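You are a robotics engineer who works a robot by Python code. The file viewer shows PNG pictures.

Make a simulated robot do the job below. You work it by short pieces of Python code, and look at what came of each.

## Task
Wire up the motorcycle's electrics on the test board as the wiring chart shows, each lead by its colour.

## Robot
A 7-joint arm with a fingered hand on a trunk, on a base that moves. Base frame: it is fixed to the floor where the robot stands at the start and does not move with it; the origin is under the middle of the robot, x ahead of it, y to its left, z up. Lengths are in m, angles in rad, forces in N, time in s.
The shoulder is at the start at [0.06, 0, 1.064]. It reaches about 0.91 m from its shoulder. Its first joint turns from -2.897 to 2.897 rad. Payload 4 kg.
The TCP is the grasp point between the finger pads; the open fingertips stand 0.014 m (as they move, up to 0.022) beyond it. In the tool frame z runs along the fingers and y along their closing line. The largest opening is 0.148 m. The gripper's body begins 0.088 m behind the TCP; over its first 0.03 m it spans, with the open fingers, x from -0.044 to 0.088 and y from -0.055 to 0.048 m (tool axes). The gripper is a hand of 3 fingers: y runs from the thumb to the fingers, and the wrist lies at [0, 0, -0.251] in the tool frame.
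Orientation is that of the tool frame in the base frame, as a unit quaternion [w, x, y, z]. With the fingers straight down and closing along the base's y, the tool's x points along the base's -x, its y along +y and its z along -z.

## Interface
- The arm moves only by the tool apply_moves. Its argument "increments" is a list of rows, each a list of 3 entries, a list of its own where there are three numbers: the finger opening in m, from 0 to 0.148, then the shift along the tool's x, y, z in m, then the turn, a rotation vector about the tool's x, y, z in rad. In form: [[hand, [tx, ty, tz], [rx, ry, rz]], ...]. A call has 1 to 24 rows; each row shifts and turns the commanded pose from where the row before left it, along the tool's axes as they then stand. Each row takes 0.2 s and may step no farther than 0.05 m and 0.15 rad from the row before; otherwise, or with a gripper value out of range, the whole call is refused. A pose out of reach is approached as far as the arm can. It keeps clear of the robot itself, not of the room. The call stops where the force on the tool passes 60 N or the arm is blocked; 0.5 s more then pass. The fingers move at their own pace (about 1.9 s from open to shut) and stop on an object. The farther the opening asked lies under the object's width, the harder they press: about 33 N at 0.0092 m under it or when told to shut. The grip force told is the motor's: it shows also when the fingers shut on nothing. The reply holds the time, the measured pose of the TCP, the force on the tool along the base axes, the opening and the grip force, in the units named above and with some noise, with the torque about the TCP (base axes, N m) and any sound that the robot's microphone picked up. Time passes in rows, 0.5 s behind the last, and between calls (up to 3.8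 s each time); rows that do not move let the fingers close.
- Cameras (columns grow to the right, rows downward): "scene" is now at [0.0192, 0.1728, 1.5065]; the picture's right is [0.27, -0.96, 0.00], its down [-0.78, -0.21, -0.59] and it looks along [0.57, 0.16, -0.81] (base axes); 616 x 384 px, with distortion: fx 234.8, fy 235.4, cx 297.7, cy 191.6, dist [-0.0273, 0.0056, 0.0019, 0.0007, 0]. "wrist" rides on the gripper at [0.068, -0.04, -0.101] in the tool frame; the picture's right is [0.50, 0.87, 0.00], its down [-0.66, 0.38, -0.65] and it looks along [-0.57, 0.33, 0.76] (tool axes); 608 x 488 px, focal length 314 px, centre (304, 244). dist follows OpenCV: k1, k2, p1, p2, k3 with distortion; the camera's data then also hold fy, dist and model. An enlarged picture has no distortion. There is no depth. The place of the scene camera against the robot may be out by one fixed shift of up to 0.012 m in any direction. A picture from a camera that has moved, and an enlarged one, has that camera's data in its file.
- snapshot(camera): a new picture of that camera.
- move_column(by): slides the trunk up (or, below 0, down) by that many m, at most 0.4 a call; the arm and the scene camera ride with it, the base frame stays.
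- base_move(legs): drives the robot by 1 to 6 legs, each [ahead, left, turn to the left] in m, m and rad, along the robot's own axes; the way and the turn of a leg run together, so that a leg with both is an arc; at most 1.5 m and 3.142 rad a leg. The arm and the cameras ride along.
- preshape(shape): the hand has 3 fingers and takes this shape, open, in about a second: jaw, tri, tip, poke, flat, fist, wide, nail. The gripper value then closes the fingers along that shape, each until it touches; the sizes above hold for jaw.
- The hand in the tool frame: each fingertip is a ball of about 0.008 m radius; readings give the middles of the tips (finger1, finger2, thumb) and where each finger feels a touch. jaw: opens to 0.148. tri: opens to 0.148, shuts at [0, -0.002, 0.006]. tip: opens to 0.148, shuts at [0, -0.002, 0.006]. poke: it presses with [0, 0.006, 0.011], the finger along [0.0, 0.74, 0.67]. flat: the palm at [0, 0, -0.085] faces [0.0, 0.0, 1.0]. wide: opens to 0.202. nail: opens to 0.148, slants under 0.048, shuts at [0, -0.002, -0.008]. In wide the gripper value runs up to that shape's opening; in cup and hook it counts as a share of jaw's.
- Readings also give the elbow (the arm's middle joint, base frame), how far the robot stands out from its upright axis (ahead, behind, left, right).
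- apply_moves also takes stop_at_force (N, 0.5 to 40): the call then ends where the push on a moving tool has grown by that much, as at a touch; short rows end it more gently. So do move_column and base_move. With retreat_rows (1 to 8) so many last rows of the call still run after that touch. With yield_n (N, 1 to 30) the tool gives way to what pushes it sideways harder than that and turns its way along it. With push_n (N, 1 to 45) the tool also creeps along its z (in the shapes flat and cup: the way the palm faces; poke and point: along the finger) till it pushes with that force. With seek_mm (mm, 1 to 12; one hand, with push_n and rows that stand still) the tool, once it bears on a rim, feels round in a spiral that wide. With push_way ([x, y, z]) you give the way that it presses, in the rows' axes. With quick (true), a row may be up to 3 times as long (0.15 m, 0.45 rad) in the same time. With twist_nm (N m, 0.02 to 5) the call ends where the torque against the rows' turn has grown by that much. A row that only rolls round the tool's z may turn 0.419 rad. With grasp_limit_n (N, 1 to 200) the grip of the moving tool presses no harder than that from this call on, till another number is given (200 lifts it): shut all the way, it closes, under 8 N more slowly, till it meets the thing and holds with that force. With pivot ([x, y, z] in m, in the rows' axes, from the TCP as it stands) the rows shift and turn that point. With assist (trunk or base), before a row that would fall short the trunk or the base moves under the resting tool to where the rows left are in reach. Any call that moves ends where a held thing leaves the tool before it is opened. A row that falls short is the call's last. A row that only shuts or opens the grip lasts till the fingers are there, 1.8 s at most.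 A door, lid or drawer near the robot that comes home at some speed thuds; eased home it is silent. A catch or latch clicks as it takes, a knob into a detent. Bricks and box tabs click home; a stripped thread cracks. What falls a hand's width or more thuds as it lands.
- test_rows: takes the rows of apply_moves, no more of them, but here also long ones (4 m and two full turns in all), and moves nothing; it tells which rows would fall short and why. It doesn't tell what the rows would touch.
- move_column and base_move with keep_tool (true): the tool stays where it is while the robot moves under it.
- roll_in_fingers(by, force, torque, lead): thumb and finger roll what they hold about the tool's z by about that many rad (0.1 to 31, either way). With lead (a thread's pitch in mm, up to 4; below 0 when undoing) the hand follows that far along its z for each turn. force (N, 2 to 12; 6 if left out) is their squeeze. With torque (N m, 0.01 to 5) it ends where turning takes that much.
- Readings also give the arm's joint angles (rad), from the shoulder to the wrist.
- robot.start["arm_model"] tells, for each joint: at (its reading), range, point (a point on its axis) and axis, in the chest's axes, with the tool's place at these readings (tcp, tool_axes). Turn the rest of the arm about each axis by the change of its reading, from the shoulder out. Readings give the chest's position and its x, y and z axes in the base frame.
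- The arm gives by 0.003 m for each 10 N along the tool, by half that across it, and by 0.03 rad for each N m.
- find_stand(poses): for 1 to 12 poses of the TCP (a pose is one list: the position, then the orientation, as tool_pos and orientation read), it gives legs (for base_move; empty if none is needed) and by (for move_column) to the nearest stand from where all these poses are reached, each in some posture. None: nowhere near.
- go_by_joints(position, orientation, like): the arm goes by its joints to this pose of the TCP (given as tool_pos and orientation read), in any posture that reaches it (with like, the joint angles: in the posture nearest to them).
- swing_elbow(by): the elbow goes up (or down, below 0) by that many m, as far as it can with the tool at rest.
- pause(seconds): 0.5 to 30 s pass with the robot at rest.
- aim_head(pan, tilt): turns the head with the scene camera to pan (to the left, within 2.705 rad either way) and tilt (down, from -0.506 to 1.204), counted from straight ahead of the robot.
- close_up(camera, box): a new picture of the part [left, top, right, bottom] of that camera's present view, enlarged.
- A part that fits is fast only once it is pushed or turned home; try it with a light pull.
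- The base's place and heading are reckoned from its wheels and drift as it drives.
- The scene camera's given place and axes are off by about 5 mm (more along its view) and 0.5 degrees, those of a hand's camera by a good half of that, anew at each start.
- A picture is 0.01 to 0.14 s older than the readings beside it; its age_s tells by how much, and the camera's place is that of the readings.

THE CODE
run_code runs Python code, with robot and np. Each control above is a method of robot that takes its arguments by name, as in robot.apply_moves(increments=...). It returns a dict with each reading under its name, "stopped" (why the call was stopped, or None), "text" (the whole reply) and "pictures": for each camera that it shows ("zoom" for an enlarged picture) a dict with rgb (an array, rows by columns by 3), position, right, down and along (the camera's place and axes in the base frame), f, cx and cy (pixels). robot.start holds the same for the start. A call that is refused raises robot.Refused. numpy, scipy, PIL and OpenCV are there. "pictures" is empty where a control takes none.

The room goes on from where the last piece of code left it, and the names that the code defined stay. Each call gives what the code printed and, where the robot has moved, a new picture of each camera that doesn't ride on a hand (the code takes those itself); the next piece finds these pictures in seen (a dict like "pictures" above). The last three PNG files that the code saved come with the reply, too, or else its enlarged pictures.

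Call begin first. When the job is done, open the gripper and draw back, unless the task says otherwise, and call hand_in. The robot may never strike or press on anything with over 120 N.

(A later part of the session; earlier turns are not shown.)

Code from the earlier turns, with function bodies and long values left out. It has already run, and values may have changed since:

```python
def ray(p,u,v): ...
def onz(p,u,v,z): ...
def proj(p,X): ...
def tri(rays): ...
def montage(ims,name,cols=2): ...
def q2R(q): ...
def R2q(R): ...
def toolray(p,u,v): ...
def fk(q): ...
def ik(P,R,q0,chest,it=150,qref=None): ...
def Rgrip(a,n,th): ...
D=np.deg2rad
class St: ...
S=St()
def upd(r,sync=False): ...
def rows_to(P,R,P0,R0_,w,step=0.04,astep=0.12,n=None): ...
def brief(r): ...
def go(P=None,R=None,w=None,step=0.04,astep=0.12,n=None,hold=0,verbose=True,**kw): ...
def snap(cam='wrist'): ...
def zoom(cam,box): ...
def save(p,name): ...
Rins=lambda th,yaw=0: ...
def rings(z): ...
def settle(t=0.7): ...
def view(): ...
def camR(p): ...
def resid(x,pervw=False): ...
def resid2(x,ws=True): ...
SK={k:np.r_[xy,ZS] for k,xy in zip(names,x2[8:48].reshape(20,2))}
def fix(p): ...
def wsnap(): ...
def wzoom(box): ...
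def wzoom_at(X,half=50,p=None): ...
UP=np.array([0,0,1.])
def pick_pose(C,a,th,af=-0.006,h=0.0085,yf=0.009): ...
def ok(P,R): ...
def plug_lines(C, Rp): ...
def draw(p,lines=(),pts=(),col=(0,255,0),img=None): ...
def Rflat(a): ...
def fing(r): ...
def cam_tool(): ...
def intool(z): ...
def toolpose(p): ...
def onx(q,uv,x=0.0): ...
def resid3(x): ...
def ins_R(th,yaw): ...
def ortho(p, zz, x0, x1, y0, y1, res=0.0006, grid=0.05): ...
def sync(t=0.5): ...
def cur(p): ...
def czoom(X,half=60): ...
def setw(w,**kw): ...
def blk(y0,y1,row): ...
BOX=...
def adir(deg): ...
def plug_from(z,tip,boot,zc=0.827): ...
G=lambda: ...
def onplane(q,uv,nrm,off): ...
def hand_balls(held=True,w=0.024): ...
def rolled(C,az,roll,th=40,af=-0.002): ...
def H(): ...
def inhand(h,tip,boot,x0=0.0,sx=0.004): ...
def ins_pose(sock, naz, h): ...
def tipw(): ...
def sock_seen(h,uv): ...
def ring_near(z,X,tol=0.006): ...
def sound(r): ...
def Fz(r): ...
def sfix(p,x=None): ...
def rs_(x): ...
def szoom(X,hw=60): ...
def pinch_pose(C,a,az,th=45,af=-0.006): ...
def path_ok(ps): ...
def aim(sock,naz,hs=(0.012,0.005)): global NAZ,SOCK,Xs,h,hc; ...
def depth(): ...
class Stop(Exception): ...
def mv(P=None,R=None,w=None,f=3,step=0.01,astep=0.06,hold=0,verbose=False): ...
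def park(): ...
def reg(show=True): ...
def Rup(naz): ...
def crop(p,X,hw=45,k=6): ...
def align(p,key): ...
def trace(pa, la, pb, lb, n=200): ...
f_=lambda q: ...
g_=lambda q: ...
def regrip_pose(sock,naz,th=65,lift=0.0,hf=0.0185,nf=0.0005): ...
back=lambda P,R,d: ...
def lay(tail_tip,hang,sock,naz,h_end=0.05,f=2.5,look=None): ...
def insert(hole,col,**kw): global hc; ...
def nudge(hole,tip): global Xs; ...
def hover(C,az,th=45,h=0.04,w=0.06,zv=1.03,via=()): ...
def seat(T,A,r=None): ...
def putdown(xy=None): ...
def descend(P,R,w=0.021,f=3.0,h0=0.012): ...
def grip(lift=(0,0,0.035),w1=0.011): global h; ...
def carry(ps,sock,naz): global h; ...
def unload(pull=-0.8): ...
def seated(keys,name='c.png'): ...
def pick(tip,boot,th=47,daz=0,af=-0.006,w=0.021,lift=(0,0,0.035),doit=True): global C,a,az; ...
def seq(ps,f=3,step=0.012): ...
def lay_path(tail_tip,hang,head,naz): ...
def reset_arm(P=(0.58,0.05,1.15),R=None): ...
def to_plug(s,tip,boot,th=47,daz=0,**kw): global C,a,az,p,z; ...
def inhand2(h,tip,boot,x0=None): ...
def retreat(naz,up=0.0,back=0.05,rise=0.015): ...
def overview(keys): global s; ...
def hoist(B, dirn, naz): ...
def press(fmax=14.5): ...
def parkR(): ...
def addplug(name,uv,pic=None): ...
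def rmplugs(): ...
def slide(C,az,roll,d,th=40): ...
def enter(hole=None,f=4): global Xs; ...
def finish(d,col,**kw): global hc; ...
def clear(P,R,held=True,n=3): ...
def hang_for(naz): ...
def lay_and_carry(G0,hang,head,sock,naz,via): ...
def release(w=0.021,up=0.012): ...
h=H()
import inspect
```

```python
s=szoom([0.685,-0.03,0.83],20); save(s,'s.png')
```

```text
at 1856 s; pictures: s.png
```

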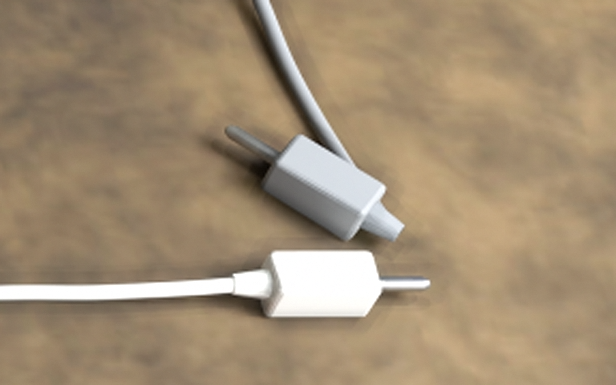

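```python
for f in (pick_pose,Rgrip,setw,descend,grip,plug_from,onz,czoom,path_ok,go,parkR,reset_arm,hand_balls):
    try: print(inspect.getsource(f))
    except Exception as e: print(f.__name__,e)
print(plug_from(s,(226,130),(399,233)))
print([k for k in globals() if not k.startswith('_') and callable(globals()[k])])
```

```text
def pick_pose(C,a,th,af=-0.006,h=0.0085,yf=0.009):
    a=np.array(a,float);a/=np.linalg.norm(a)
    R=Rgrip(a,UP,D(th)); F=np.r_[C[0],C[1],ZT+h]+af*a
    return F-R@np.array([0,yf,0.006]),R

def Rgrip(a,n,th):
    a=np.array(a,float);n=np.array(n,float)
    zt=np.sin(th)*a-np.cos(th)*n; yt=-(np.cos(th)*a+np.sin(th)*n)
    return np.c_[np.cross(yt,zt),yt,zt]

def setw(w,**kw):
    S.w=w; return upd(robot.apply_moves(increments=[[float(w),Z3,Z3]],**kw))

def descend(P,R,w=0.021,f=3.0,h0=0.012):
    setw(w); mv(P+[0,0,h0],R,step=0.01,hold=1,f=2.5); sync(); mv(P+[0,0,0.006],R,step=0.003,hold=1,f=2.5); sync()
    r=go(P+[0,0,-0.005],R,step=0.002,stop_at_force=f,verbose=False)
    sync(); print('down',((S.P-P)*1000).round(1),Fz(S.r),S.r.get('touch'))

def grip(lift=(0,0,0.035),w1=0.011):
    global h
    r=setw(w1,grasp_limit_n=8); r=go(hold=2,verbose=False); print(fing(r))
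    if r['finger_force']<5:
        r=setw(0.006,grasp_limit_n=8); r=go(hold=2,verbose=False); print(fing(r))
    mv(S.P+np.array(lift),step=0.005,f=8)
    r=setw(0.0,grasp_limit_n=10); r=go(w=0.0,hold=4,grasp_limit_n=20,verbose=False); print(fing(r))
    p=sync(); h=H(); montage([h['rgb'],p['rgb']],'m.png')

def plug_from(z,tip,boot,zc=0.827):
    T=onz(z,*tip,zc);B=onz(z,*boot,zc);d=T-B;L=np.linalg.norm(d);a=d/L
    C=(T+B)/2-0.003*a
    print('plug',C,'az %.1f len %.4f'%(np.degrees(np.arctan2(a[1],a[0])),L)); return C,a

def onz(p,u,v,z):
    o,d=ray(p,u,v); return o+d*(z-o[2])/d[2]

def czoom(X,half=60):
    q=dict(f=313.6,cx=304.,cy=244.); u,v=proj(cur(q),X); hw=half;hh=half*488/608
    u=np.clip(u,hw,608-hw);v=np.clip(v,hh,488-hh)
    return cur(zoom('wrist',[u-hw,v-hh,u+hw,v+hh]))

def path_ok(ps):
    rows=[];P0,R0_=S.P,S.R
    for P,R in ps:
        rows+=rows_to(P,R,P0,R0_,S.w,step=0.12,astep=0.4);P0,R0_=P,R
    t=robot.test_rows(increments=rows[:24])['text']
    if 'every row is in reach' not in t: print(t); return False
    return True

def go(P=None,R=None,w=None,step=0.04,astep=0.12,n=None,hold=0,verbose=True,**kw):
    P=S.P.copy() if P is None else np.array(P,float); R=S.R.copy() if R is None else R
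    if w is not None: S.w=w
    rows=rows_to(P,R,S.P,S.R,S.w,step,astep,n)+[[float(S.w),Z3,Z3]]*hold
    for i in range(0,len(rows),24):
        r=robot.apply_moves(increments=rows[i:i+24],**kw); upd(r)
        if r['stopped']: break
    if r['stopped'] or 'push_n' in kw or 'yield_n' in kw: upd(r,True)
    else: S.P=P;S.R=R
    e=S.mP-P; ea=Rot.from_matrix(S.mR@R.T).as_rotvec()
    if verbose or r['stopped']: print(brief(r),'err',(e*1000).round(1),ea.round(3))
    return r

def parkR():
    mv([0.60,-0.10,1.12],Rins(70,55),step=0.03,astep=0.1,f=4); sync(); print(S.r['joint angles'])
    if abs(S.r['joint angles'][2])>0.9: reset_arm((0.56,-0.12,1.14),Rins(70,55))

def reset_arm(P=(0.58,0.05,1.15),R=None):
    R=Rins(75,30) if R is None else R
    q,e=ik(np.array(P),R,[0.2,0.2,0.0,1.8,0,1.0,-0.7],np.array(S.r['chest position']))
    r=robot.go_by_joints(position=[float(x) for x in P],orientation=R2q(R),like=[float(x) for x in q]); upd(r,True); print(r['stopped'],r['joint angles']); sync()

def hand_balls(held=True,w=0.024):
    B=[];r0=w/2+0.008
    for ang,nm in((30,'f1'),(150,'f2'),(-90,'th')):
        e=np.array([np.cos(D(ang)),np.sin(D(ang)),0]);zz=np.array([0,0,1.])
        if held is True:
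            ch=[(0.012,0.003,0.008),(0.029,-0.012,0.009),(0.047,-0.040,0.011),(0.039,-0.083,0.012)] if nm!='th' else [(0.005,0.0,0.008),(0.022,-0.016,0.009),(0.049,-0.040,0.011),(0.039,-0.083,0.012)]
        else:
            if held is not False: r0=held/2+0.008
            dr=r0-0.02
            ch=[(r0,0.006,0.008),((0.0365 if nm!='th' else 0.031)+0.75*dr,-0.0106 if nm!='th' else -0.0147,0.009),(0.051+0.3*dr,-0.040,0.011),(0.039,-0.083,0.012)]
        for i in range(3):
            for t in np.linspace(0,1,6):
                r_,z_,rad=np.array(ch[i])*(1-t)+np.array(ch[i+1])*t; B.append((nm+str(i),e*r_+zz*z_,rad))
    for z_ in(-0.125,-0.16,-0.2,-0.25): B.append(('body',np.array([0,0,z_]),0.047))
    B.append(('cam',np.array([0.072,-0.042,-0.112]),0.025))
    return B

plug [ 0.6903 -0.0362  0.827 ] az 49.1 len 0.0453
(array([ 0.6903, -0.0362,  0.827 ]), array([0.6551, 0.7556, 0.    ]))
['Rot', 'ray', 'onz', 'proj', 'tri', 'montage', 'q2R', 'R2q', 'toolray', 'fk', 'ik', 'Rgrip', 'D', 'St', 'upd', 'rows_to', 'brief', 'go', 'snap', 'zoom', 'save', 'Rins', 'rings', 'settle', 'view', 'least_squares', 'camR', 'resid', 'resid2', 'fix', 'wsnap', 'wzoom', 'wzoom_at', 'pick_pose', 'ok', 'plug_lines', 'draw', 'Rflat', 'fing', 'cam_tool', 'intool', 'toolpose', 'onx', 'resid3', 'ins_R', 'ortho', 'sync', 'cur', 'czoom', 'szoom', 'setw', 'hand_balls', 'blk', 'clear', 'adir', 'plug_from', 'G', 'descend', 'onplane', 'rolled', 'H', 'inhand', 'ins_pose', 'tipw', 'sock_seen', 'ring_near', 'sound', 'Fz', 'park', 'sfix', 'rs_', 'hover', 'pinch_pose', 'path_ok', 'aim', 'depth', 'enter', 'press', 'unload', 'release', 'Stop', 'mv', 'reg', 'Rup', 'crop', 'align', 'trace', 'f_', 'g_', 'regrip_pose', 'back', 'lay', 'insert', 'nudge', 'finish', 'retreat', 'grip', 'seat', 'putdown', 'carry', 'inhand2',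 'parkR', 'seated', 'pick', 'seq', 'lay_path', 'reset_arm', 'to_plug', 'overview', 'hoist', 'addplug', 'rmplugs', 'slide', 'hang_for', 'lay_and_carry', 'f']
at 1856 s; pictures: none, as the robot has not moved
```

```python
Rc=Rgrip(adir(-75),UP,D(10))
try:
    seq([(np.array([0.68,-0.06,1.04]),Rc),(np.array([0.70,-0.045,0.94]),Rc)],step=0.025)
    setw(0.06); go(hold=3,verbose=False)
except Stop as e: print('STOP',e)
p=sync(); z=czoom([0.72,-0.03,0.84],130); s2=szoom([0.74,0.0,0.85],45)
montage([z['rgb'],s2['rgb']],'m.png'); print(S.r['joint angles'])
```

```text
[0.407, 0.445, 0.073, 1.766, -0.236, 0.84, -2.021]
at 1870 s; pictures: scene, m.png
```

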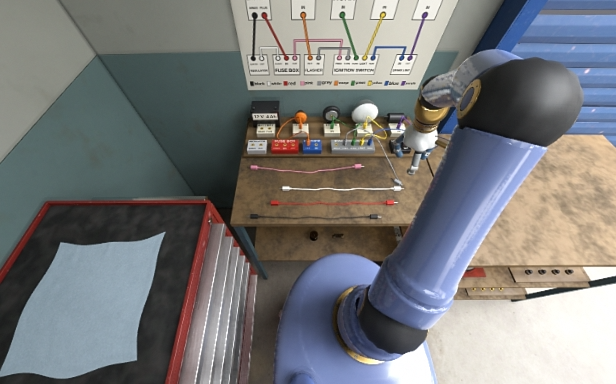

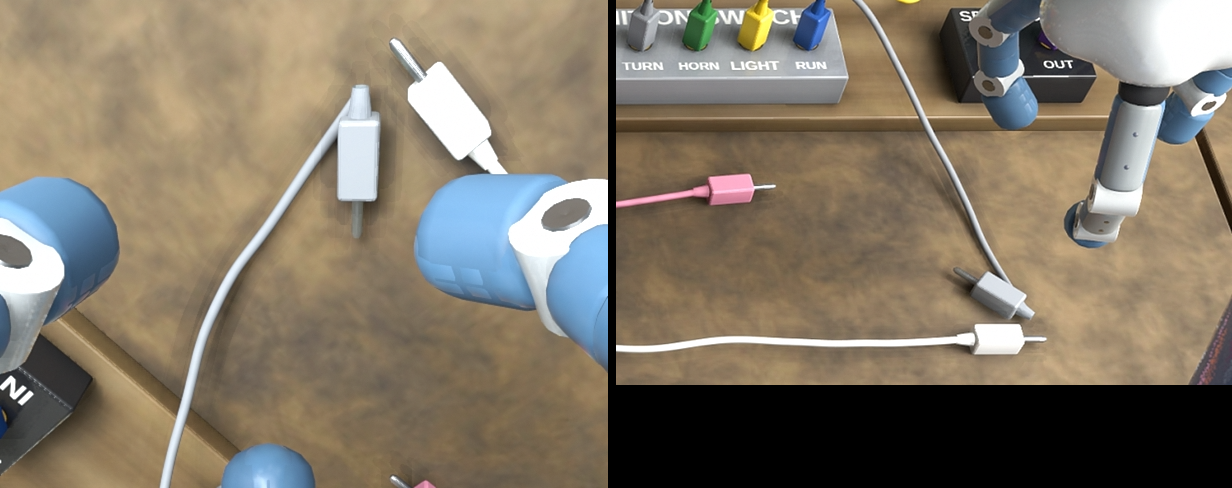

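```python
def cord3d(pa,ptsa,pb,ptsb):
    pb_=np.array(ptsb,float); dense=np.vstack([np.linspace(pb_[i],pb_[i+1],30) for i in range(len(pb_)-1)])
    out=[]
    for uv in ptsa:
        o1,d1=ray(pa,*uv); best=None
        for q in dense:
            o2,d2=ray(pb,*q); t=np.linalg.lstsq(np.c_[d1,-d2],o2-o1,rcond=None)[0]; X1=o1+t[0]*d1; X2=o2+t[1]*d2
            e=np.linalg.norm(X1-X2)
            if best is None or e<best[0]: best=(e,X1)
        out.append(best[1]); print(uv,best[1],round(best[0]*1000,1))
    return np.array(out)
cp=cord3d(z,[(335,128),(295,188),(265,230),(235,271),(207,328),(190,385),(175,445)],s2,[(1012-616,284),(985-616,247),(965-616,203),(943-616,158),(922-616,118),(900-616,70),(880-616,25),(858-616,0)])
print(plug_from(z,(357,236),(360,87)), plug_from(z,(394,42),(492,168)))
```

```text
(335, 128) [ 0.6937 -0.0477  0.826 ] 4.8
(295, 188) [ 0.7162 -0.0417  0.8229] 0.1
(265, 230) [ 0.7339 -0.0377  0.8221] 0.3
(235, 271) [ 0.7518 -0.0342  0.8236] 0.2
(207, 328) [ 0.7725 -0.0266  0.83  ] 0.2
(190, 385) [ 0.7888 -0.0169  0.8401] 0.1
(175, 445) [ 0.8042 -0.0064  0.8525] 0.2
plug [ 0.6936 -0.037   0.827 ] az 48.6 len 0.0452
plug [ 0.6664 -0.0283  0.827 ] az -90.4 len 0.0461
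(array([ 0.6936, -0.037 ,  0.827 ]), array([0.6618, 0.7497, 0.    ])) (array([ 0.6664, -0.0283,  0.827 ]), array([-0.0071, -1.    ,  0.    ]))
at 1870 s; pictures: none, as the robot has not moved
```

```python
print([ (j['range']) for j in robot.start['arm_model']['joints']] if 'joints' in robot.start['arm_model'] else robot.start['arm_model'])
C=np.array([0.6936,-0.037,0.827]); a=adir(48.6)
ch=np.array(S.r['chest position'])
for azz in (-75,-30,10,48.6,100):
    P,R=pick_pose(C,adir(azz),45)
    for q0 in ([0.2,0.2,0.0,1.8,0,1.0,-0.7],[0.9,0.2,0.0,1.5,0.3,1.5,1.9],[0.9,0.2,0.0,1.5,0.3,1.5,-2.5]):
        q,e=ik(P,R,q0,ch); print(azz,np.round(q,2),np.round(e,4))
```

```text
{'at': [0.00279, -0.20857, -0.36949, 1.91183, -0.07557, 1.42506, -1.92475], 'range': [[-2.86234, 2.86234], [-1.46608, 2.05949], [-2.56563, 2.56563], [0.03491, 2.56563], [-2.86234, 2.86234], [-2.00713, 2.00713], [-3.00197, 3.00197]], 'point': [[0.06, 0.0, -0.1617], [0.06, 0.0, 0.0002], [0.0391, 0.0, 0.099], [0.0236, -0.0131, 0.3366], [0.1237, -0.0531, 0.3575], [0.3277, -0.1285, 0.3256], [0.3277, -0.1285, 0.2556]], 'axis': [[0.0, 0.0, -1.0], [0.0028, 1.0, 0.0], [-0.207, 0.0005, 0.9783], [0.3559, 0.9315, 0.0748], [0.9281, -0.3429, -0.1453], [0.3466, 0.938, 0.0001], [0.0, 0.0001, -1.0]], 'slides': [False, False, False, False, False, False, False], 'tcp': [0.3277, -0.1284, 0.0749], 'tool_axes': [[-1.0, 0.0, 0.0], [0.0, 1.0, 0.0001], [0.0, 0.0001, -1.0]]}
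-75 [-0.22  0.69 -0.3   2.09 -1.32  0.59 -0.61] 0.0
-75 [-0.9   1.26 -1.23  2.09 -2.09 -0.38  0.53] 0.0002
-75 [-0.1   0.67 -0.15  2.09 -1.4   0.67 -0.58] 0.0
-30 [ 1.07  0.75  0.82  2.42 -2.53  0.83 -0.76] 0.0002
-30 [ 1.33  1.05  1.13  2.42  0.7  -1.05  2.02] 0.0001
-30 [-0.56  0.89 -0.99  2.42 -0.46 -0.7  -2.06] 0.0001
10 [-0.04  0.82 -0.85  2.27 -1.1  -1.13 -2.49] 0.0001
10 [0.91 0.61 0.24 2.27 2.03 0.52 0.25] 0.0001
10 [ 0.41  0.62 -0.32  2.27 -1.15 -0.79 -2.68] 0.0002
48.6 [ 0.68  0.77 -0.14  1.85  1.14  1.02  0.63] 0.0
48.6 [1.   0.79 0.27 1.85 0.87 0.82 0.79] 0.0
48.6 [ 1.68  1.94  1.75  1.85 -1.36  1.25 -3.  ] 0.2723
100 [0.69 1.1  0.05 1.12 0.46 1.55 0.59] 0.0001
100 [0.84 1.12 0.36 1.12 0.22 1.5  0.73] 0.0
100 [ 0.65  1.09 -0.02  1.12  0.51  1.57  0.56] 0.0001
at 1870 s; pictures: none, as the robot has not moved
```

```python
rmplugs(); BOX['t_whiteR']=(np.array([0.6604,-0.0403,0.8]),np.array([0.6724,-0.0163,0.833]))
try:
    seq([(np.array([0.68,-0.045,1.02]),Rc),(np.array([0.66,-0.045,1.02]),Rgrip(adir(-10),UP,D(5))),(np.array([0.67,-0.045,1.0]),Rgrip(adir(48.6),UP,D(15)))],step=0.03)
    p,z=hover(C,48.6,47,zv=0.97)
except Stop as e: print('STOP',e)
```

```text
would fall short: row 6, 7 (row 6: joint 6, 7 at its end (1 is at the shoulder); short by 0.003 m and 0.122 rad; another posture of the arm reaches the last pose; with assist the robot looks for a place from which the rows are in reach)
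fingertips at the last pose, as now bent (base frame): [[0.683, -0.08, 0.989], [0.634, -0.036, 0.989], [0.695, -0.017, 1.004]]
STOP reach
at 1870 s; pictures: scene
```

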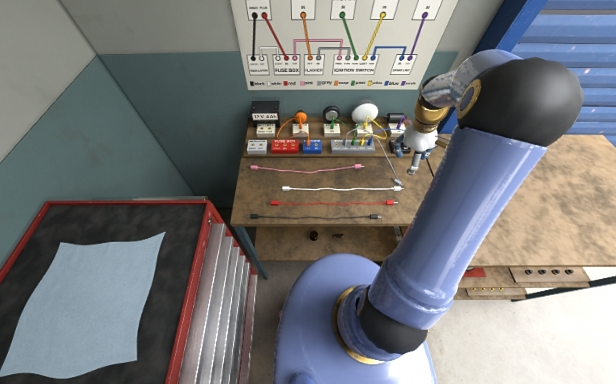

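```python
try:
    seq([(np.array([0.67,-0.045,1.02]),Rc)]+[(np.array([0.66,-0.045,1.02]),Rgrip(adir(a_),UP,D(5))) for a_ in (-150,-230)]+[(np.array([0.67,-0.045,1.0]),Rgrip(adir(48.6),UP,D(15)))],step=0.03)
    p,z=hover(C,48.6,47,zv=0.97)
except Stop as e: print('STOP',e)
```

```text
clear [('t_whiteR', 'f20', 21.2), ('board', 'f10', 93.0), ('sp', 'f10', 102.1)] [('t_whiteR', 'f20', -8.6), ('board', 'f10', 96.7), ('sp', 'f10', 109.8)]
[0.562, 0.721, -0.328, 1.847, 1.196, 1.168, 0.641]
at 1896 s; pictures: scene, m.png
```

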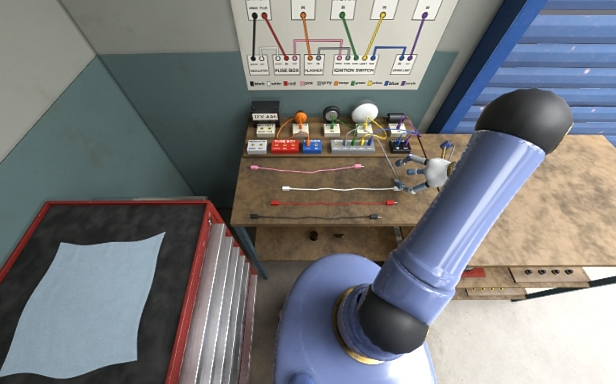

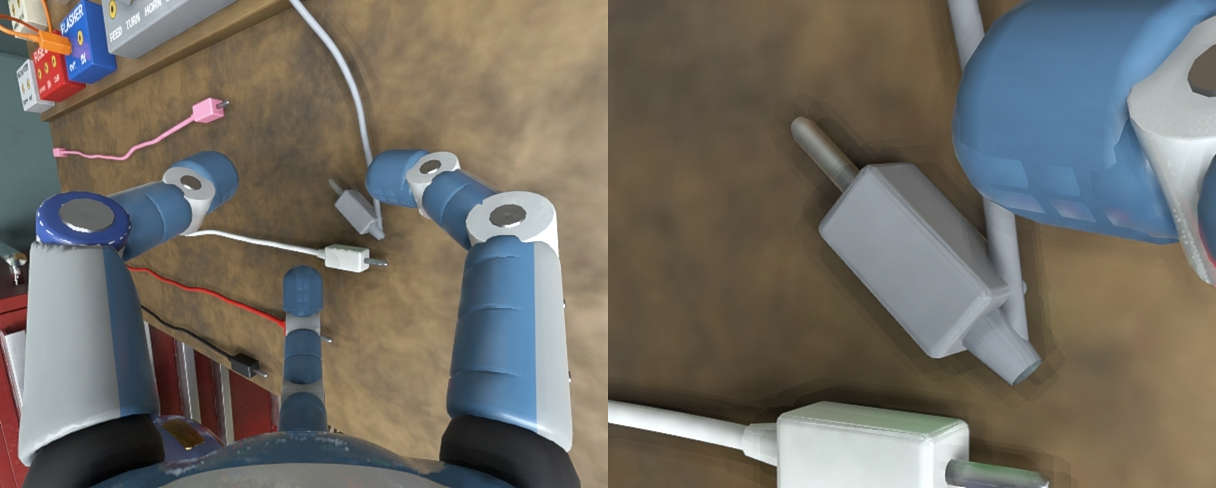

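```python
C,a=plug_from(z,(797-608,123),(1026-608,372)); az=np.degrees(np.arctan2(a[1],a[0]))
print(onz(z,875-608,425,0.833))
for th in (47,40,33):
  for af in (0.004,0.007,0.009):
    P,R=pick_pose(C,a,th,af=af,h=0.0095); print(th,af,clear(P,R,0.018,n=1))
```

```text
plug [ 0.6916 -0.0384  0.827 ] az 48.3 len 0.0451
[ 0.6708 -0.0354  0.833 ]
47 0.004 [('t_whiteR', 'f20', -7.7)]
47 0.007 [('t_whiteR', 'f20', -7.7)]
47 0.009 [('t_whiteR', 'f20', -7.6)]
40 0.004 [('t_whiteR', 'f20', -6.5)]
40 0.007 [('t_whiteR', 'f20', -6.5)]
40 0.009 [('t_whiteR', 'f20', -6.3)]
33 0.004 [('t_whiteR', 'f20', -5.6)]
33 0.007 [('t_whiteR', 'f20', -5.3)]
33 0.009 [('t_whiteR', 'f20', -5.0)]
at 1896 s; pictures: none, as the robot has not moved
```

```python
BOX['t_whiteR']=(np.array([0.6594,-0.0413,0.8]),np.array([0.6714,-0.0173,0.833]))
for th in (40,33,25):
  for af in (0.019,0.021):
    for da in (0,12):
      P,R=pinch_pose(C,a,az+da,th,af=af); print(th,af,da,clear(P,R,0.010,n=1))
```

```text
40 0.019 0 [('t_whiteR', 'f20', -3.6)]
40 0.019 12 [('t_whiteR', 'f20', -3.8)]
40 0.021 0 [('t_whiteR', 'f20', -2.9)]
40 0.021 12 [('t_whiteR', 'f20', -3.3)]
33 0.019 0 [('t_whiteR', 'f20', -1.6)]
33 0.019 12 [('t_whiteR', 'f20', -1.9)]
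33 0.021 0 [('t_whiteR', 'f20', -0.8)]
33 0.021 12 [('t_whiteR', 'f20', -1.4)]
25 0.019 0 [('t_whiteR', 'f20', 0.7)]
25 0.019 12 [('t_whiteR', 'f20', 0.2)]
25 0.021 0 [('t_whiteR', 'f20', 1.6)]
25 0.021 12 [('t_whiteR', 'f20', 0.7)]
at 1896 s; pictures: none, as the robot has not moved
```

```python
P,R=pinch_pose(C,a,az,18,af=0.021); print(clear(P,R,0.010,n=1))
try:
    mv(P+[0,0,0.035],R,w=0.03,step=0.01,astep=0.08,f=2.5)
    descend(P,R,0.010,f=2); i0=G()['rgb']
    if S.P[2]-P[2]>0.0022: raise Stop('high')
    go(S.P+[0,0,0.0005],verbose=False)
    setw(0.001,grasp_limit_n=5); r=go(hold=3,verbose=False); print(fing(r)); i1=G()['rgb']
    mv(S.P+[0,0,0.003],f=5)
    P2,R2=pick_pose(np.array([0.722,0.005,0.827]),adir(85),18,af=0)
    mv(P2+[0,0,0.003],R2,step=0.004,astep=0.05,f=4)
except Stop as e: print('STOP',e); i1=G()['rgb']
p=sync(); z=czoom(S.P,130); montage([i1,z['rgb']],'m.png')
```

```text
[('t_whiteR', 'f20', 3.7)]
P[0.711, -0.0179, 0.8379] F[0.2, -1.0, 1.3] M[-0.01, 0.0, -0.02] w0.0098 ff0.1 stopped in row 5: the force on the tool changed by as much as was asked; the commanded pose now lies on the row's line, as far along as the tool got err [ 0.9 -0.2  4.9] [ 0.001 -0.002  0.005]
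down [ 0.8  0.1 -0.7] [0.06, 0.1, 1.04] [[0.007, 0.0106, 0.0148], None, None]
w0.0000 ff5.7 tips[[0.0047, 0.0036, 0.0072], [-0.006, 0.0036, 0.0056], [-0.0003, -0.006, 0.0067]] touchNone
at 1913 s; pictures: scene, m.png
```

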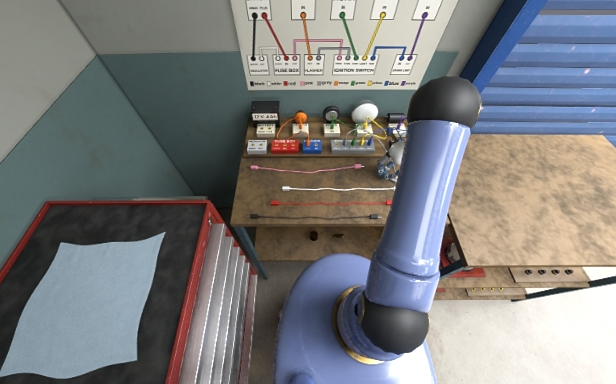

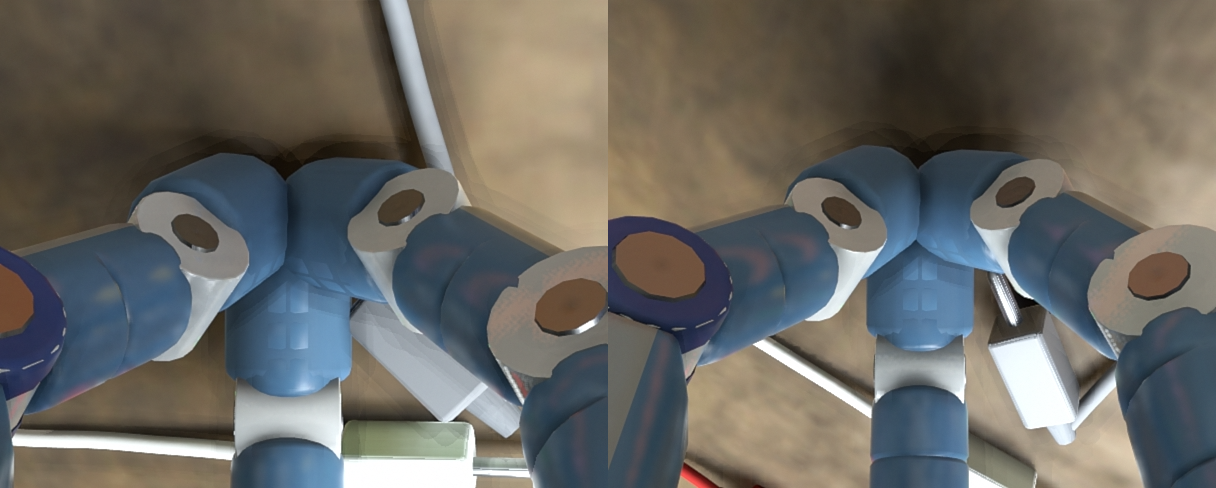

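```python
try:
    mv(S.P+[0,0,0.02],step=0.005,f=3); setw(0.05)
    P,R=pick_pose(np.array([0.71,-0.02,0.827]),adir(85),30); mv(P+[0,0,0.05],R,w=0.06,hold=2,f=3)
except Stop as e: print('STOP',e)
p=sync(); z=czoom([0.70,-0.025,0.827],100); montage([p['rgb'],z['rgb']],'m.png')
```

```text
at 1920 s; pictures: scene, m.png
```

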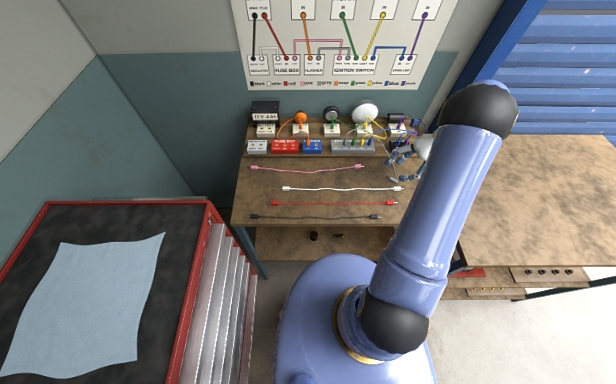

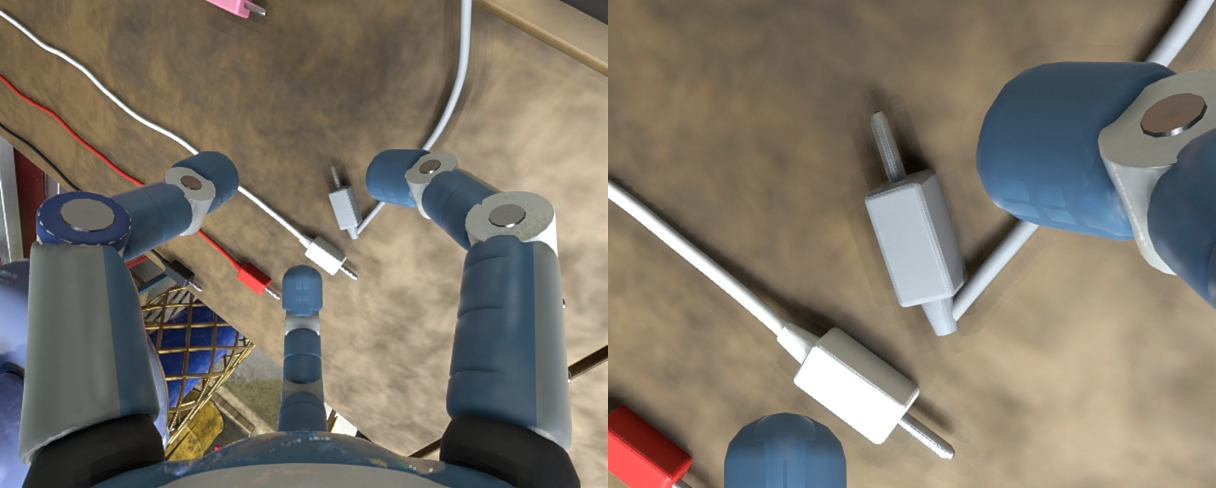

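```python
C,a=plug_from(z,(877-608,113),(947-608,331)); az=np.degrees(np.arctan2(a[1],a[0]))
Cw,aw=plug_from(z,(953-608,456),(785-608,330))
BOX['t_whiteR']=(np.r_[Cw[:2]-[0.006,0.012],0.8],np.r_[Cw[:2]+[0.006,0.012],0.833])
print(onz(z,1030-608,228,0.823),onz(z,960-608,308,0.826))
for th in (47,35,25):
  for af in (-0.0065,0.004,0.008):
      P,R=pinch_pose(C,a,az,th,af=af); print(th,af,clear(P,R,0.018,n=1))
```

```text
plug [ 0.7013 -0.0254  0.827 ] az 50.4 len 0.0451
plug [ 0.6657 -0.0314  0.827 ] az -90.2 len 0.0451
[ 0.7148 -0.0416  0.823 ] [ 0.6942 -0.0398  0.826 ]
47 -0.0065 [('t_whiteR', 'f20', -8.0)]
47 0.004 [('t_whiteR', 'f20', -6.0)]
47 0.008 [('t_whiteR', 'f21', -3.8)]
35 -0.0065 [('t_whiteR', 'f20', -6.3)]
35 0.004 [('t_whiteR', 'f20', -2.5)]
35 0.008 [('t_whiteR', 'f20', -0.3)]
25 -0.0065 [('t_whiteR', 'f20', -4.6)]
25 0.004 [('t_whiteR', 'f20', 0.2)]
25 0.008 [('t_whiteR', 'f20', 2.7)]
at 1920 s; pictures: none, as the robot has not moved
```

```python
TH=27
P,R=pinch_pose(C,a,az,TH,af=0.005); print(clear(P,R,0.018,n=1))
try:
    mv(P+[0,0,0.035],R,w=0.03,step=0.01,astep=0.08,f=2.5)
    descend(P,R,0.018,f=2); i0=G()['rgb']
    if S.P[2]-P[2]>0.0022: raise Stop('high')
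    go(S.P+[0,0,0.0005],verbose=False)
    setw(0.009,grasp_limit_n=6); r=go(hold=3,verbose=False); print(fing(r)); i1=G()['rgb']
    mv(S.P+[0,0,0.002],f=5)
    P2,R2=pick_pose(np.array([0.718,0.0,0.827]),adir(95),TH,af=0)
    mv(P2+[0,0,0.002],R2,step=0.004,astep=0.05,f=4); print(fing(S.r))
except Stop as e: print('STOP',e); i1=G()['rgb']
p=sync(); z=czoom(S.P,130); montage([i1,z['rgb']],'m.png')
```

```text
[('t_whiteR', 'f20', 0.3)]
P[0.7073, -0.0174, 0.8397] F[-0.5, -0.1, 0.3] M[0.01, 0.02, -0.01] w0.0194 ff0.1 stopped in row 6: the force on the tool changed by as much as was asked; the commanded pose now lies on the row's line, as far along as the tool got err [-0.6  0.1  5.8] [-0.    -0.004 -0.002]
down [-0.1  0.   0.5] [0.39, -0.17, 0.5] [[0.0108, 0.0128, 0.0148], [-0.0114, 0.0121, 0.0151], None]
w0.0145 ff6.0 tips[[0.0118, 0.0037, 0.004], [-0.0123, 0.0036, 0.0038], [0.0, -0.0088, 0.0031]] touch[[0.0057, 0.0042, 0.0038], [-0.0059, 0.0047, 0.0048], [-0.0002, -0.002, 0.0046]]
w0.0130 ff6.2 tips[[0.0125, 0.0041, 0.0045], [-0.0115, 0.004, 0.0054], [0.0, -0.0088, 0.0031]] touch[[0.0066, 0.0047, 0.0048], [-0.0058, 0.0049, 0.0054], [-0.0001, -0.0012, 0.0064]]
at 1936 s; pictures: scene, m.png
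```

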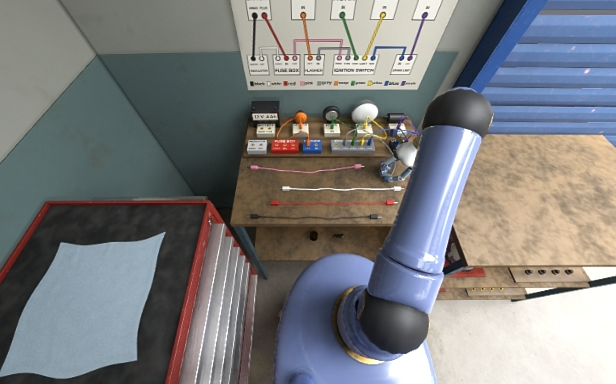

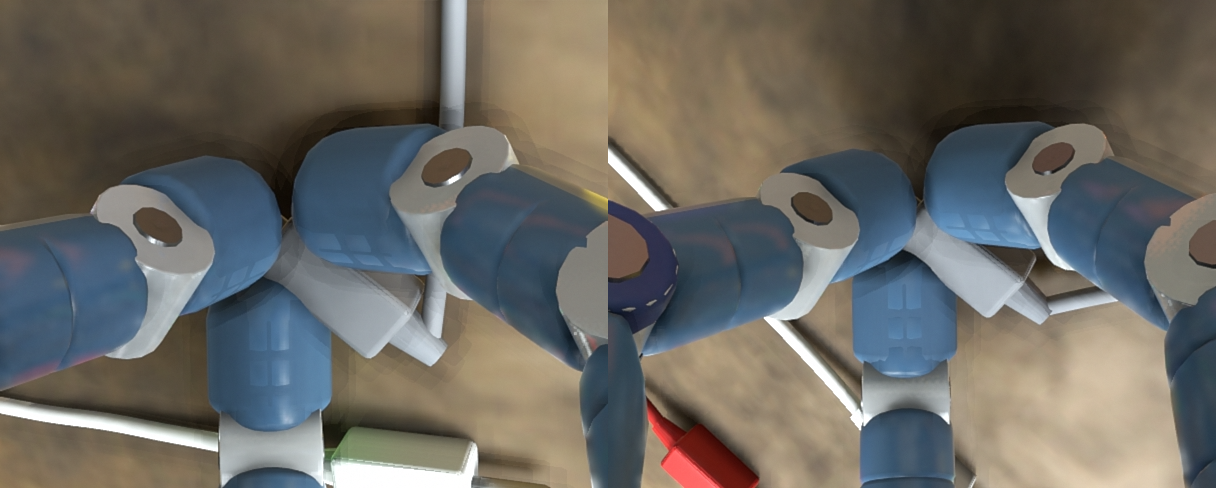

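```python
ps=[]
for F_,a_,dz in (((0.718,0.005),130,0.008),((0.712,0.0),175,0.008),((0.708,-0.012),215,0.008),((0.708,-0.03),235,0.006)):
    P2,R2=pick_pose(np.r_[F_,0.827],adir(a_),TH,af=0); ps.append((P2+[0,0,dz],R2)); print(clear(*ps[-1],n=2))
try:
    seq(ps,step=0.005); print(fing(S.r),S.r['joint angles'])
    i1=czoom(S.P,150)['rgb']
    go(P2+[0,0,-0.002],R2,step=0.002,stop_at_force=1.5,verbose=False); sync(); print(((S.P-P2)*1000).round(1))
    go(S.P+[0,0,0.0005],verbose=False)
    setw(0.024); go(hold=3,verbose=False); mv(S.P+[0,0,0.02],step=0.005,f=4)
    C=np.array([0.711,-0.026,0.827]); P,R=pick_pose(C,adir(235),45); mv(P+[0,0,0.04],R,w=0.06,hold=2)
except Stop as e: print('STOP',e); i1=G()['rgb']
p=sync(); z=czoom(C,70); montage([i1,z['rgb'],p['rgb']],'m.png')
```

```text
[('t_whiteR', 'f20', 30.6), ('board', 'f11', 41.7)]
[('t_whiteR', 'f20', 32.1), ('board', 'f11', 58.2)]
[('t_whiteR', 'th0', 24.7), ('board', 'f21', 50.4)]
[('t_whiteR', 'f10', 19.2), ('board', 'f21', 47.8)]
w0.0124 ff6.5 tips[[0.0125, 0.0041, 0.0045], [-0.0115, 0.004, 0.0054], [0.0, -0.0088, 0.0031]] touch[[0.0062, 0.003, 0.0048], [-0.0063, 0.0043, 0.0054], [-0.0001, -0.0022, 0.006]] [0.117, 0.812, -0.105, 1.538, -0.405, 1.037, -0.895]
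P[0.7058, -0.0342, 0.8373] F[0.4, 0.2, 0.9] M[-0.03, 0.01, -0.04] w0.0124 ff6.0 stopped in row 4: the force on the tool changed by as much as was asked; the commanded pose now lies on the row's line, as far along as the tool got err [0.8 0.1 0.4] [ 0.003 -0.002 -0.001]
[ 1.2 -0.2 -1.9]
at 1955 s; pictures: scene, m.png
```

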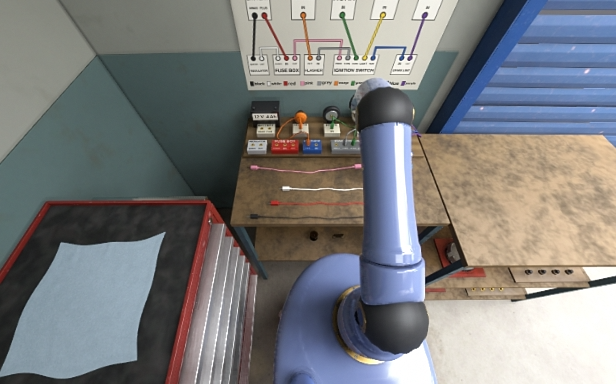

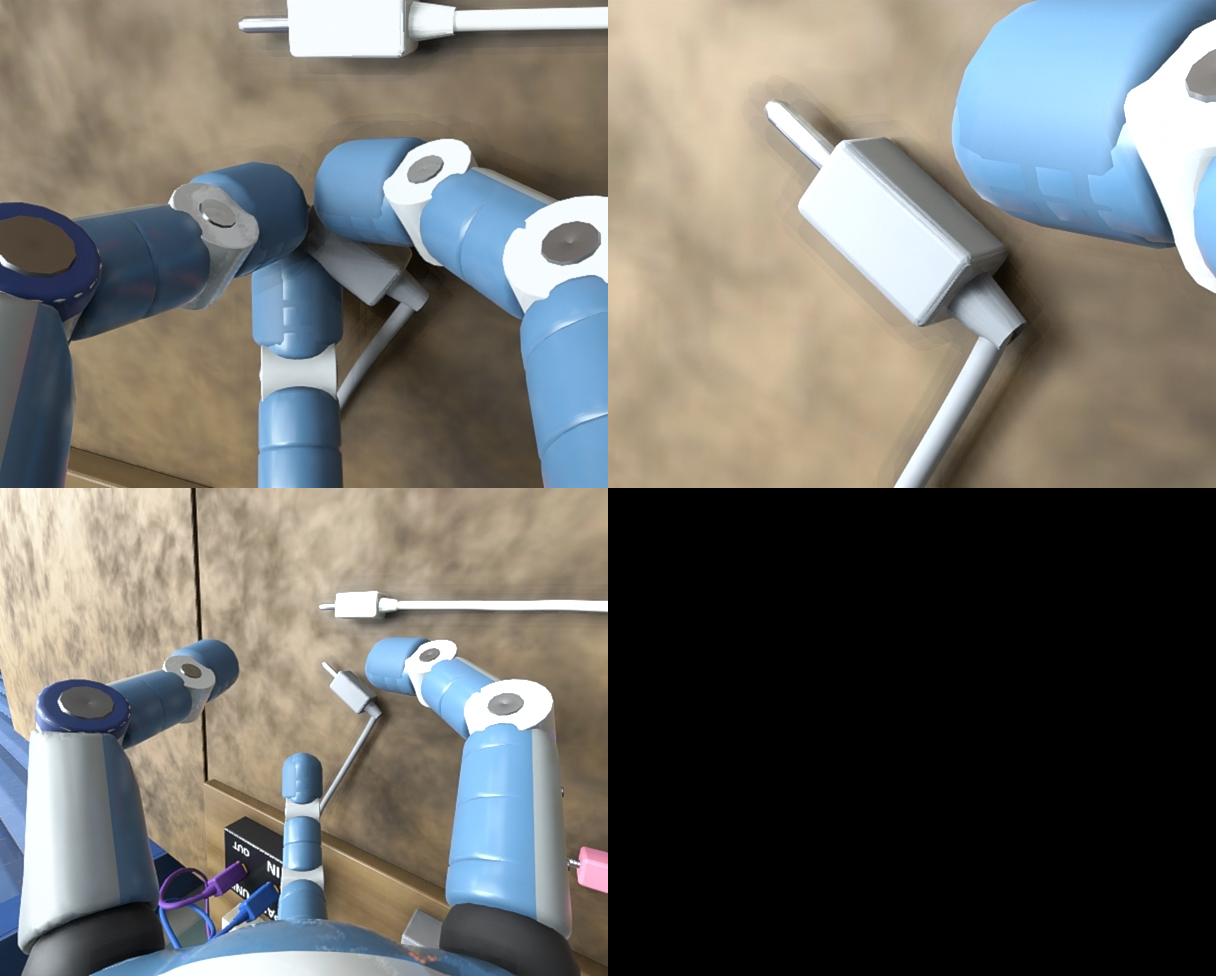

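```python
pick((770-608,105),(1012-608,335),af=-0.006,th=46)
```

```text
plug [ 0.7097 -0.0277  0.827 ] az -122.3 len 0.0452
[('t_whiteR', 'f10', 20.2), ('board', 'f21', 25.9), ('ign', 'f22', 36.0)]
P[0.7111, -0.0227, 0.8395] F[0.2, 0.4, 3.1] M[0.0, 0.02, 0.01] w0.0210 ff0.1 stopped in row 6: the force on the tool changed by as much as was asked; the commanded pose now lies on the row's line, as far along as the tool got err [-0.7  1.6  4.4] [-0.004 -0.001 -0.006]
down [-0.   1.3 -0.5] [0.32, -0.28, 2.92] [[0.0151, 0.0139, 0.0137], [-0.0124, 0.012, 0.0153], None]
P[0.7109, -0.0254, 0.8382] F[0.06, -0.03, -0.05] M[0.04, 0.02, 0.01] w0.0116 ff0.0 stopped in row 3: the held thing left the tool; the commanded pose is now the measured one err [-0.9 -2.4 -1.4] [-0.  0. -0.]
w0.0116 ff0.0 tips[[0.0129, 0.0067, 0.0054], [-0.0131, 0.0074, 0.0059], [-0.0001, -0.0138, 0.0053]] touch[[0.0067, 0.0076, 0.0093], [-0.0065, 0.0071, 0.0067], None]
w0.0092 ff8.3 tips[[0.0111, 0.0044, 0.005], [-0.0131, 0.0035, 0.0046], [-0.0001, -0.0068, 0.0037]] touch[[0.0051, 0.0036, 0.0049], [-0.0068, 0.0038, 0.0057], [0.0001, -0.0017, 0.0074]]
w0.0083 ff20.0 tips[[0.0104, 0.0016, 0.0046], [-0.0122, 0.0033, 0.0047], [0.0, -0.0044, 0.0017]] touch[[0.0053, 0.0028, 0.005], [-0.0064, 0.0032, 0.0049], [-0.0002, -0.0006, 0.0057]]
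at 1971 s; pictures: scene, m.png
```

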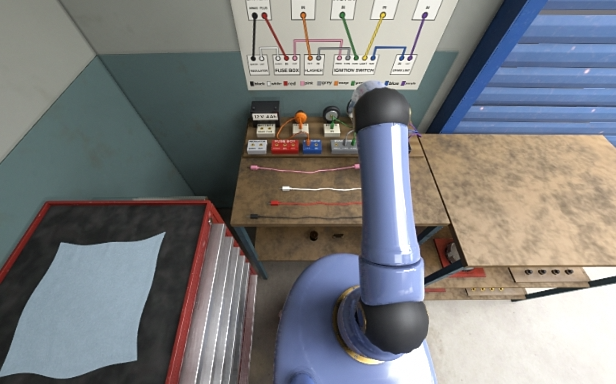

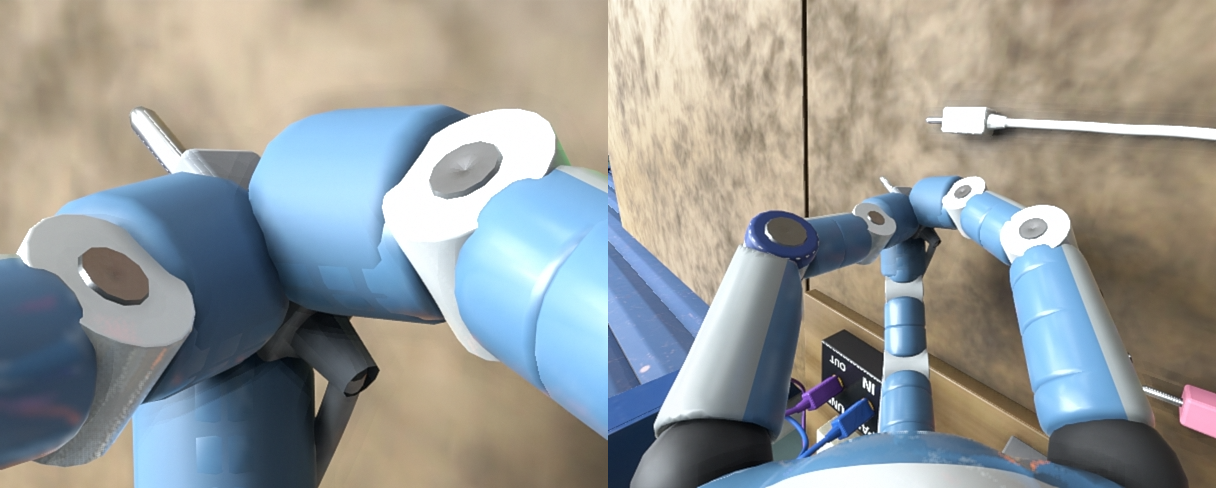

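```python
rmplugs()
T,A=inhand2(h,(138,113),(362,382))
for n_ in (200,210,222,232): print(n_,clear(*ins_pose(SK['flin'],n_,-0.014),n=3),clear(*ins_pose(SK['flin'],n_,-0.014),0.021,n=2))
try:
    seq([(S.P+[-0.005,-0.005,0.04],S.R),ins_pose([0.71,-0.02,0.95],230,0),ins_pose([0.79,0.07,1.07],222,0),ins_pose([0.87,0.19,1.09],222,0),ins_pose([0.885,0.245,1.03],222,0)])
except Stop as e: print('STOP',e)
p=sync(); s=szoom([0.86,0.19,0.95],65); montage([p['rgb'],s['rgb']],'m.png'); print(S.r['joint angles'])
```

```text
tip [-0.0025 -0.0141  0.0336] axis [-0.0533 -0.6098  0.7908] len 0.0456 theta 52.4 skew -3.1 finger behind front 0.0204
f1 behind front 19.2  n 4.9 | f2 behind front 18.9  n 5.1 | th behind front 17.3  n 12.2 | 
200 [('plug_flout', 'f10', 3.5), ('fl', 'th0', 10.2), ('board', 'th0', 31.1)] [('fl', 'th0', -2.7), ('plug_flout', 'f10', -2.5)]
210 [('plug_flout', 'f10', 5.9), ('fl', 'th0', 10.2), ('board', 'th0', 31.1)] [('fl', 'th0', -2.7), ('plug_flout', 'f10', -0.3)]
222 [('plug_flout', 'f10', 9.0), ('fl', 'th0', 10.2), ('ign', 'th1', 28.2)] [('fl', 'th0', -2.7), ('plug_flout', 'f10', 3.3)]
232 [('fl', 'th0', 10.2), ('plug_flout', 'f10', 11.5), ('ign', 'th1', 20.4)] [('fl', 'th0', -2.7), ('plug_flout', 'f10', 6.1)]
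[0.236, 0.511, 0.29, 1.424, 0.422, 0.761, -0.895]
at 1997 s; pictures: scene, m.png
```

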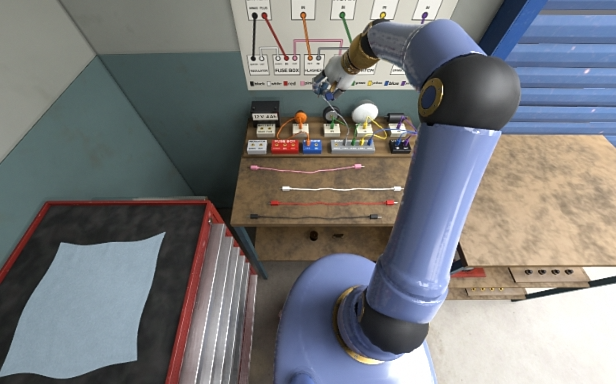

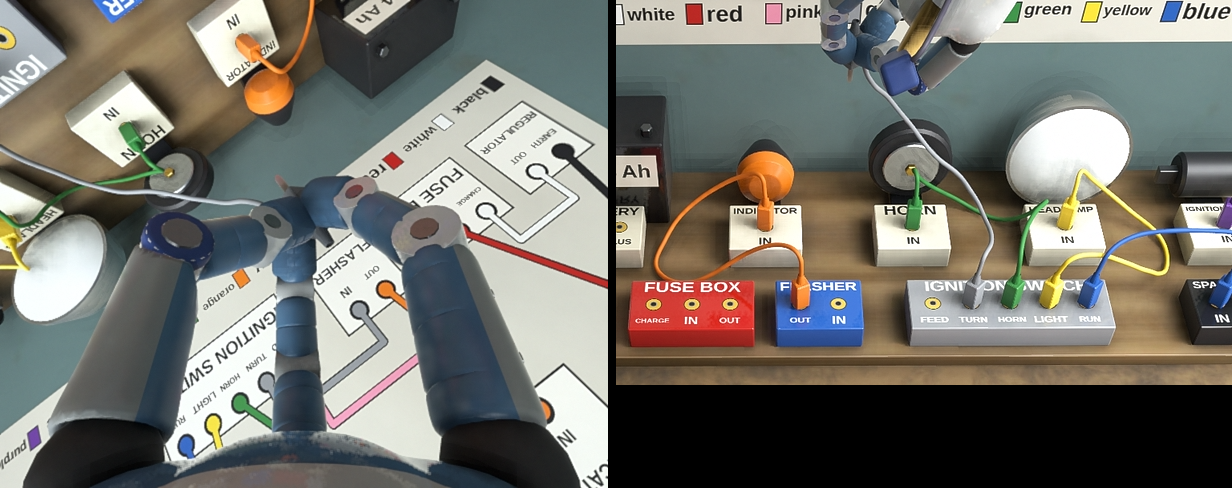

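```python
carry([ins_pose([0.885,0.25,0.96],222,0),ins_pose([0.865,0.2465,0.915],222,0)],'flin',222)
```

```text
clear [('plug_flout', 'f10', 9.0), ('fl', 'th0', 10.2), ('ign', 'th1', 28.2)]
[0.396, 0.625, 0.475, 1.782, 0.552, 0.354, -1.185]
at 2005 s; pictures: scene, m.png
```

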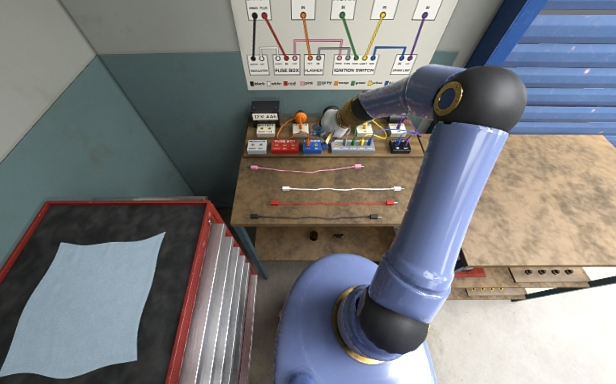

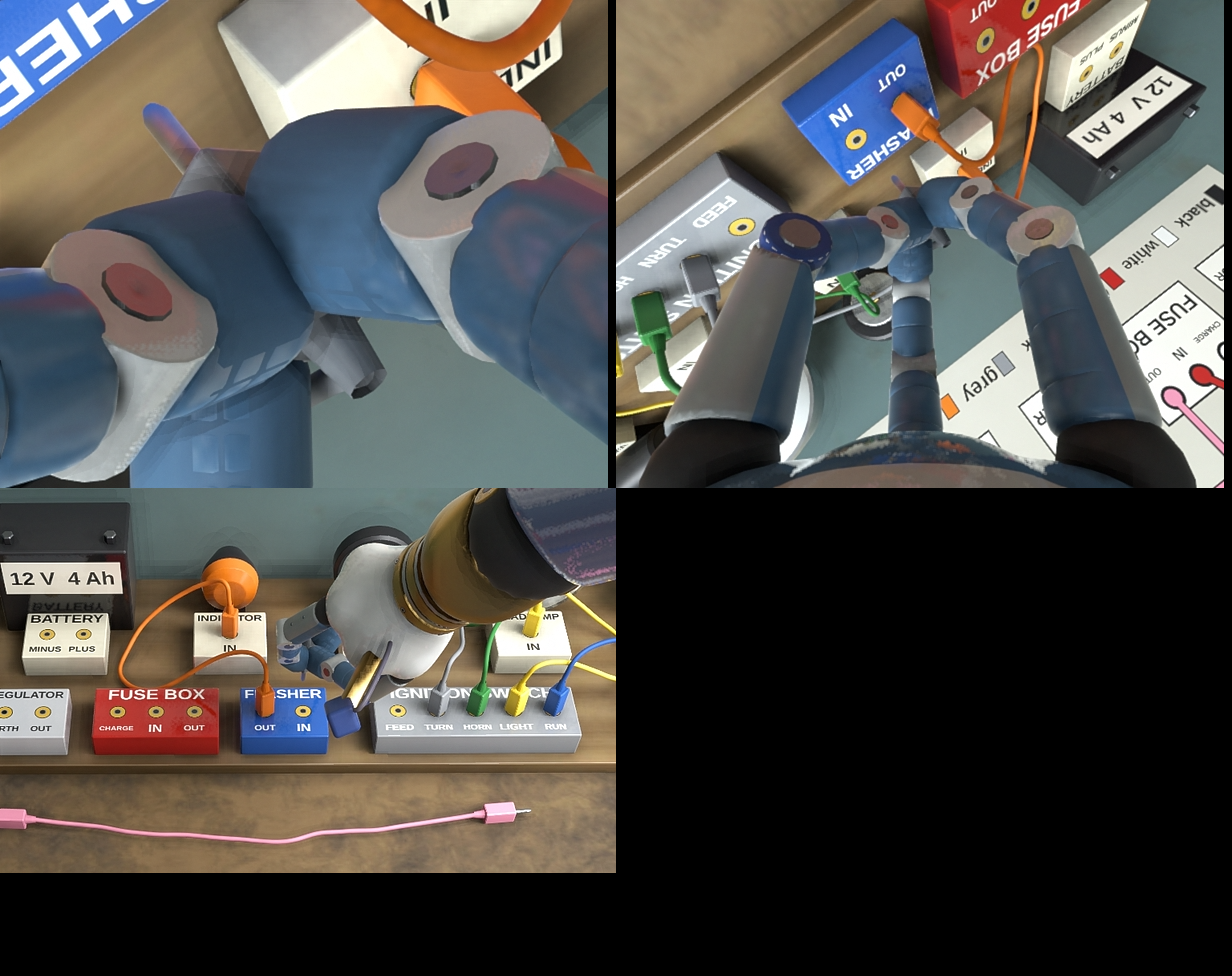

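```python
print(fing(S.r))
T,A=inhand2(h,(151,108),(369,385))
print(clear(*ins_pose(SK['flin'],222,-0.014),n=3))
aim('flin',222)
```

```text
w0.0070 ff19.9 tips[[0.0099, 0.002, 0.006], [-0.0123, 0.0027, 0.0046], [0.0002, -0.0022, 0.0009]] touch[[0.0051, 0.0029, 0.0056], [-0.0072, 0.0019, 0.0055], [-0.0002, 0.0018, 0.0051]]
tip [-0.0015 -0.0129  0.0344] axis [-0.0205 -0.6114  0.7911] len 0.0456 theta 52.3 skew -1.2 finger behind front 0.0202
f1 behind front 17.8  n 5.7 | f2 behind front 18.9  n 6.6 | th behind front 19.0  n 12.4 | 
[('fl', 'th0', 10.0), ('plug_flout', 'f10', 10.7), ('ign', 'th1', 26.4)]
h 0.012 ring [ 0.4 -0.5  0. ] tip-ring [-1.3 -0.3 13.1]
h 0.005 ring [ 0.6 -0.5  0. ] tip-ring [-0.  -0.8  4.9]
tip-ring [-0.6  0.7  3.7] [-0.0022  0.0009 -1.    ]
at 2009 s; pictures: scene, m.png
```

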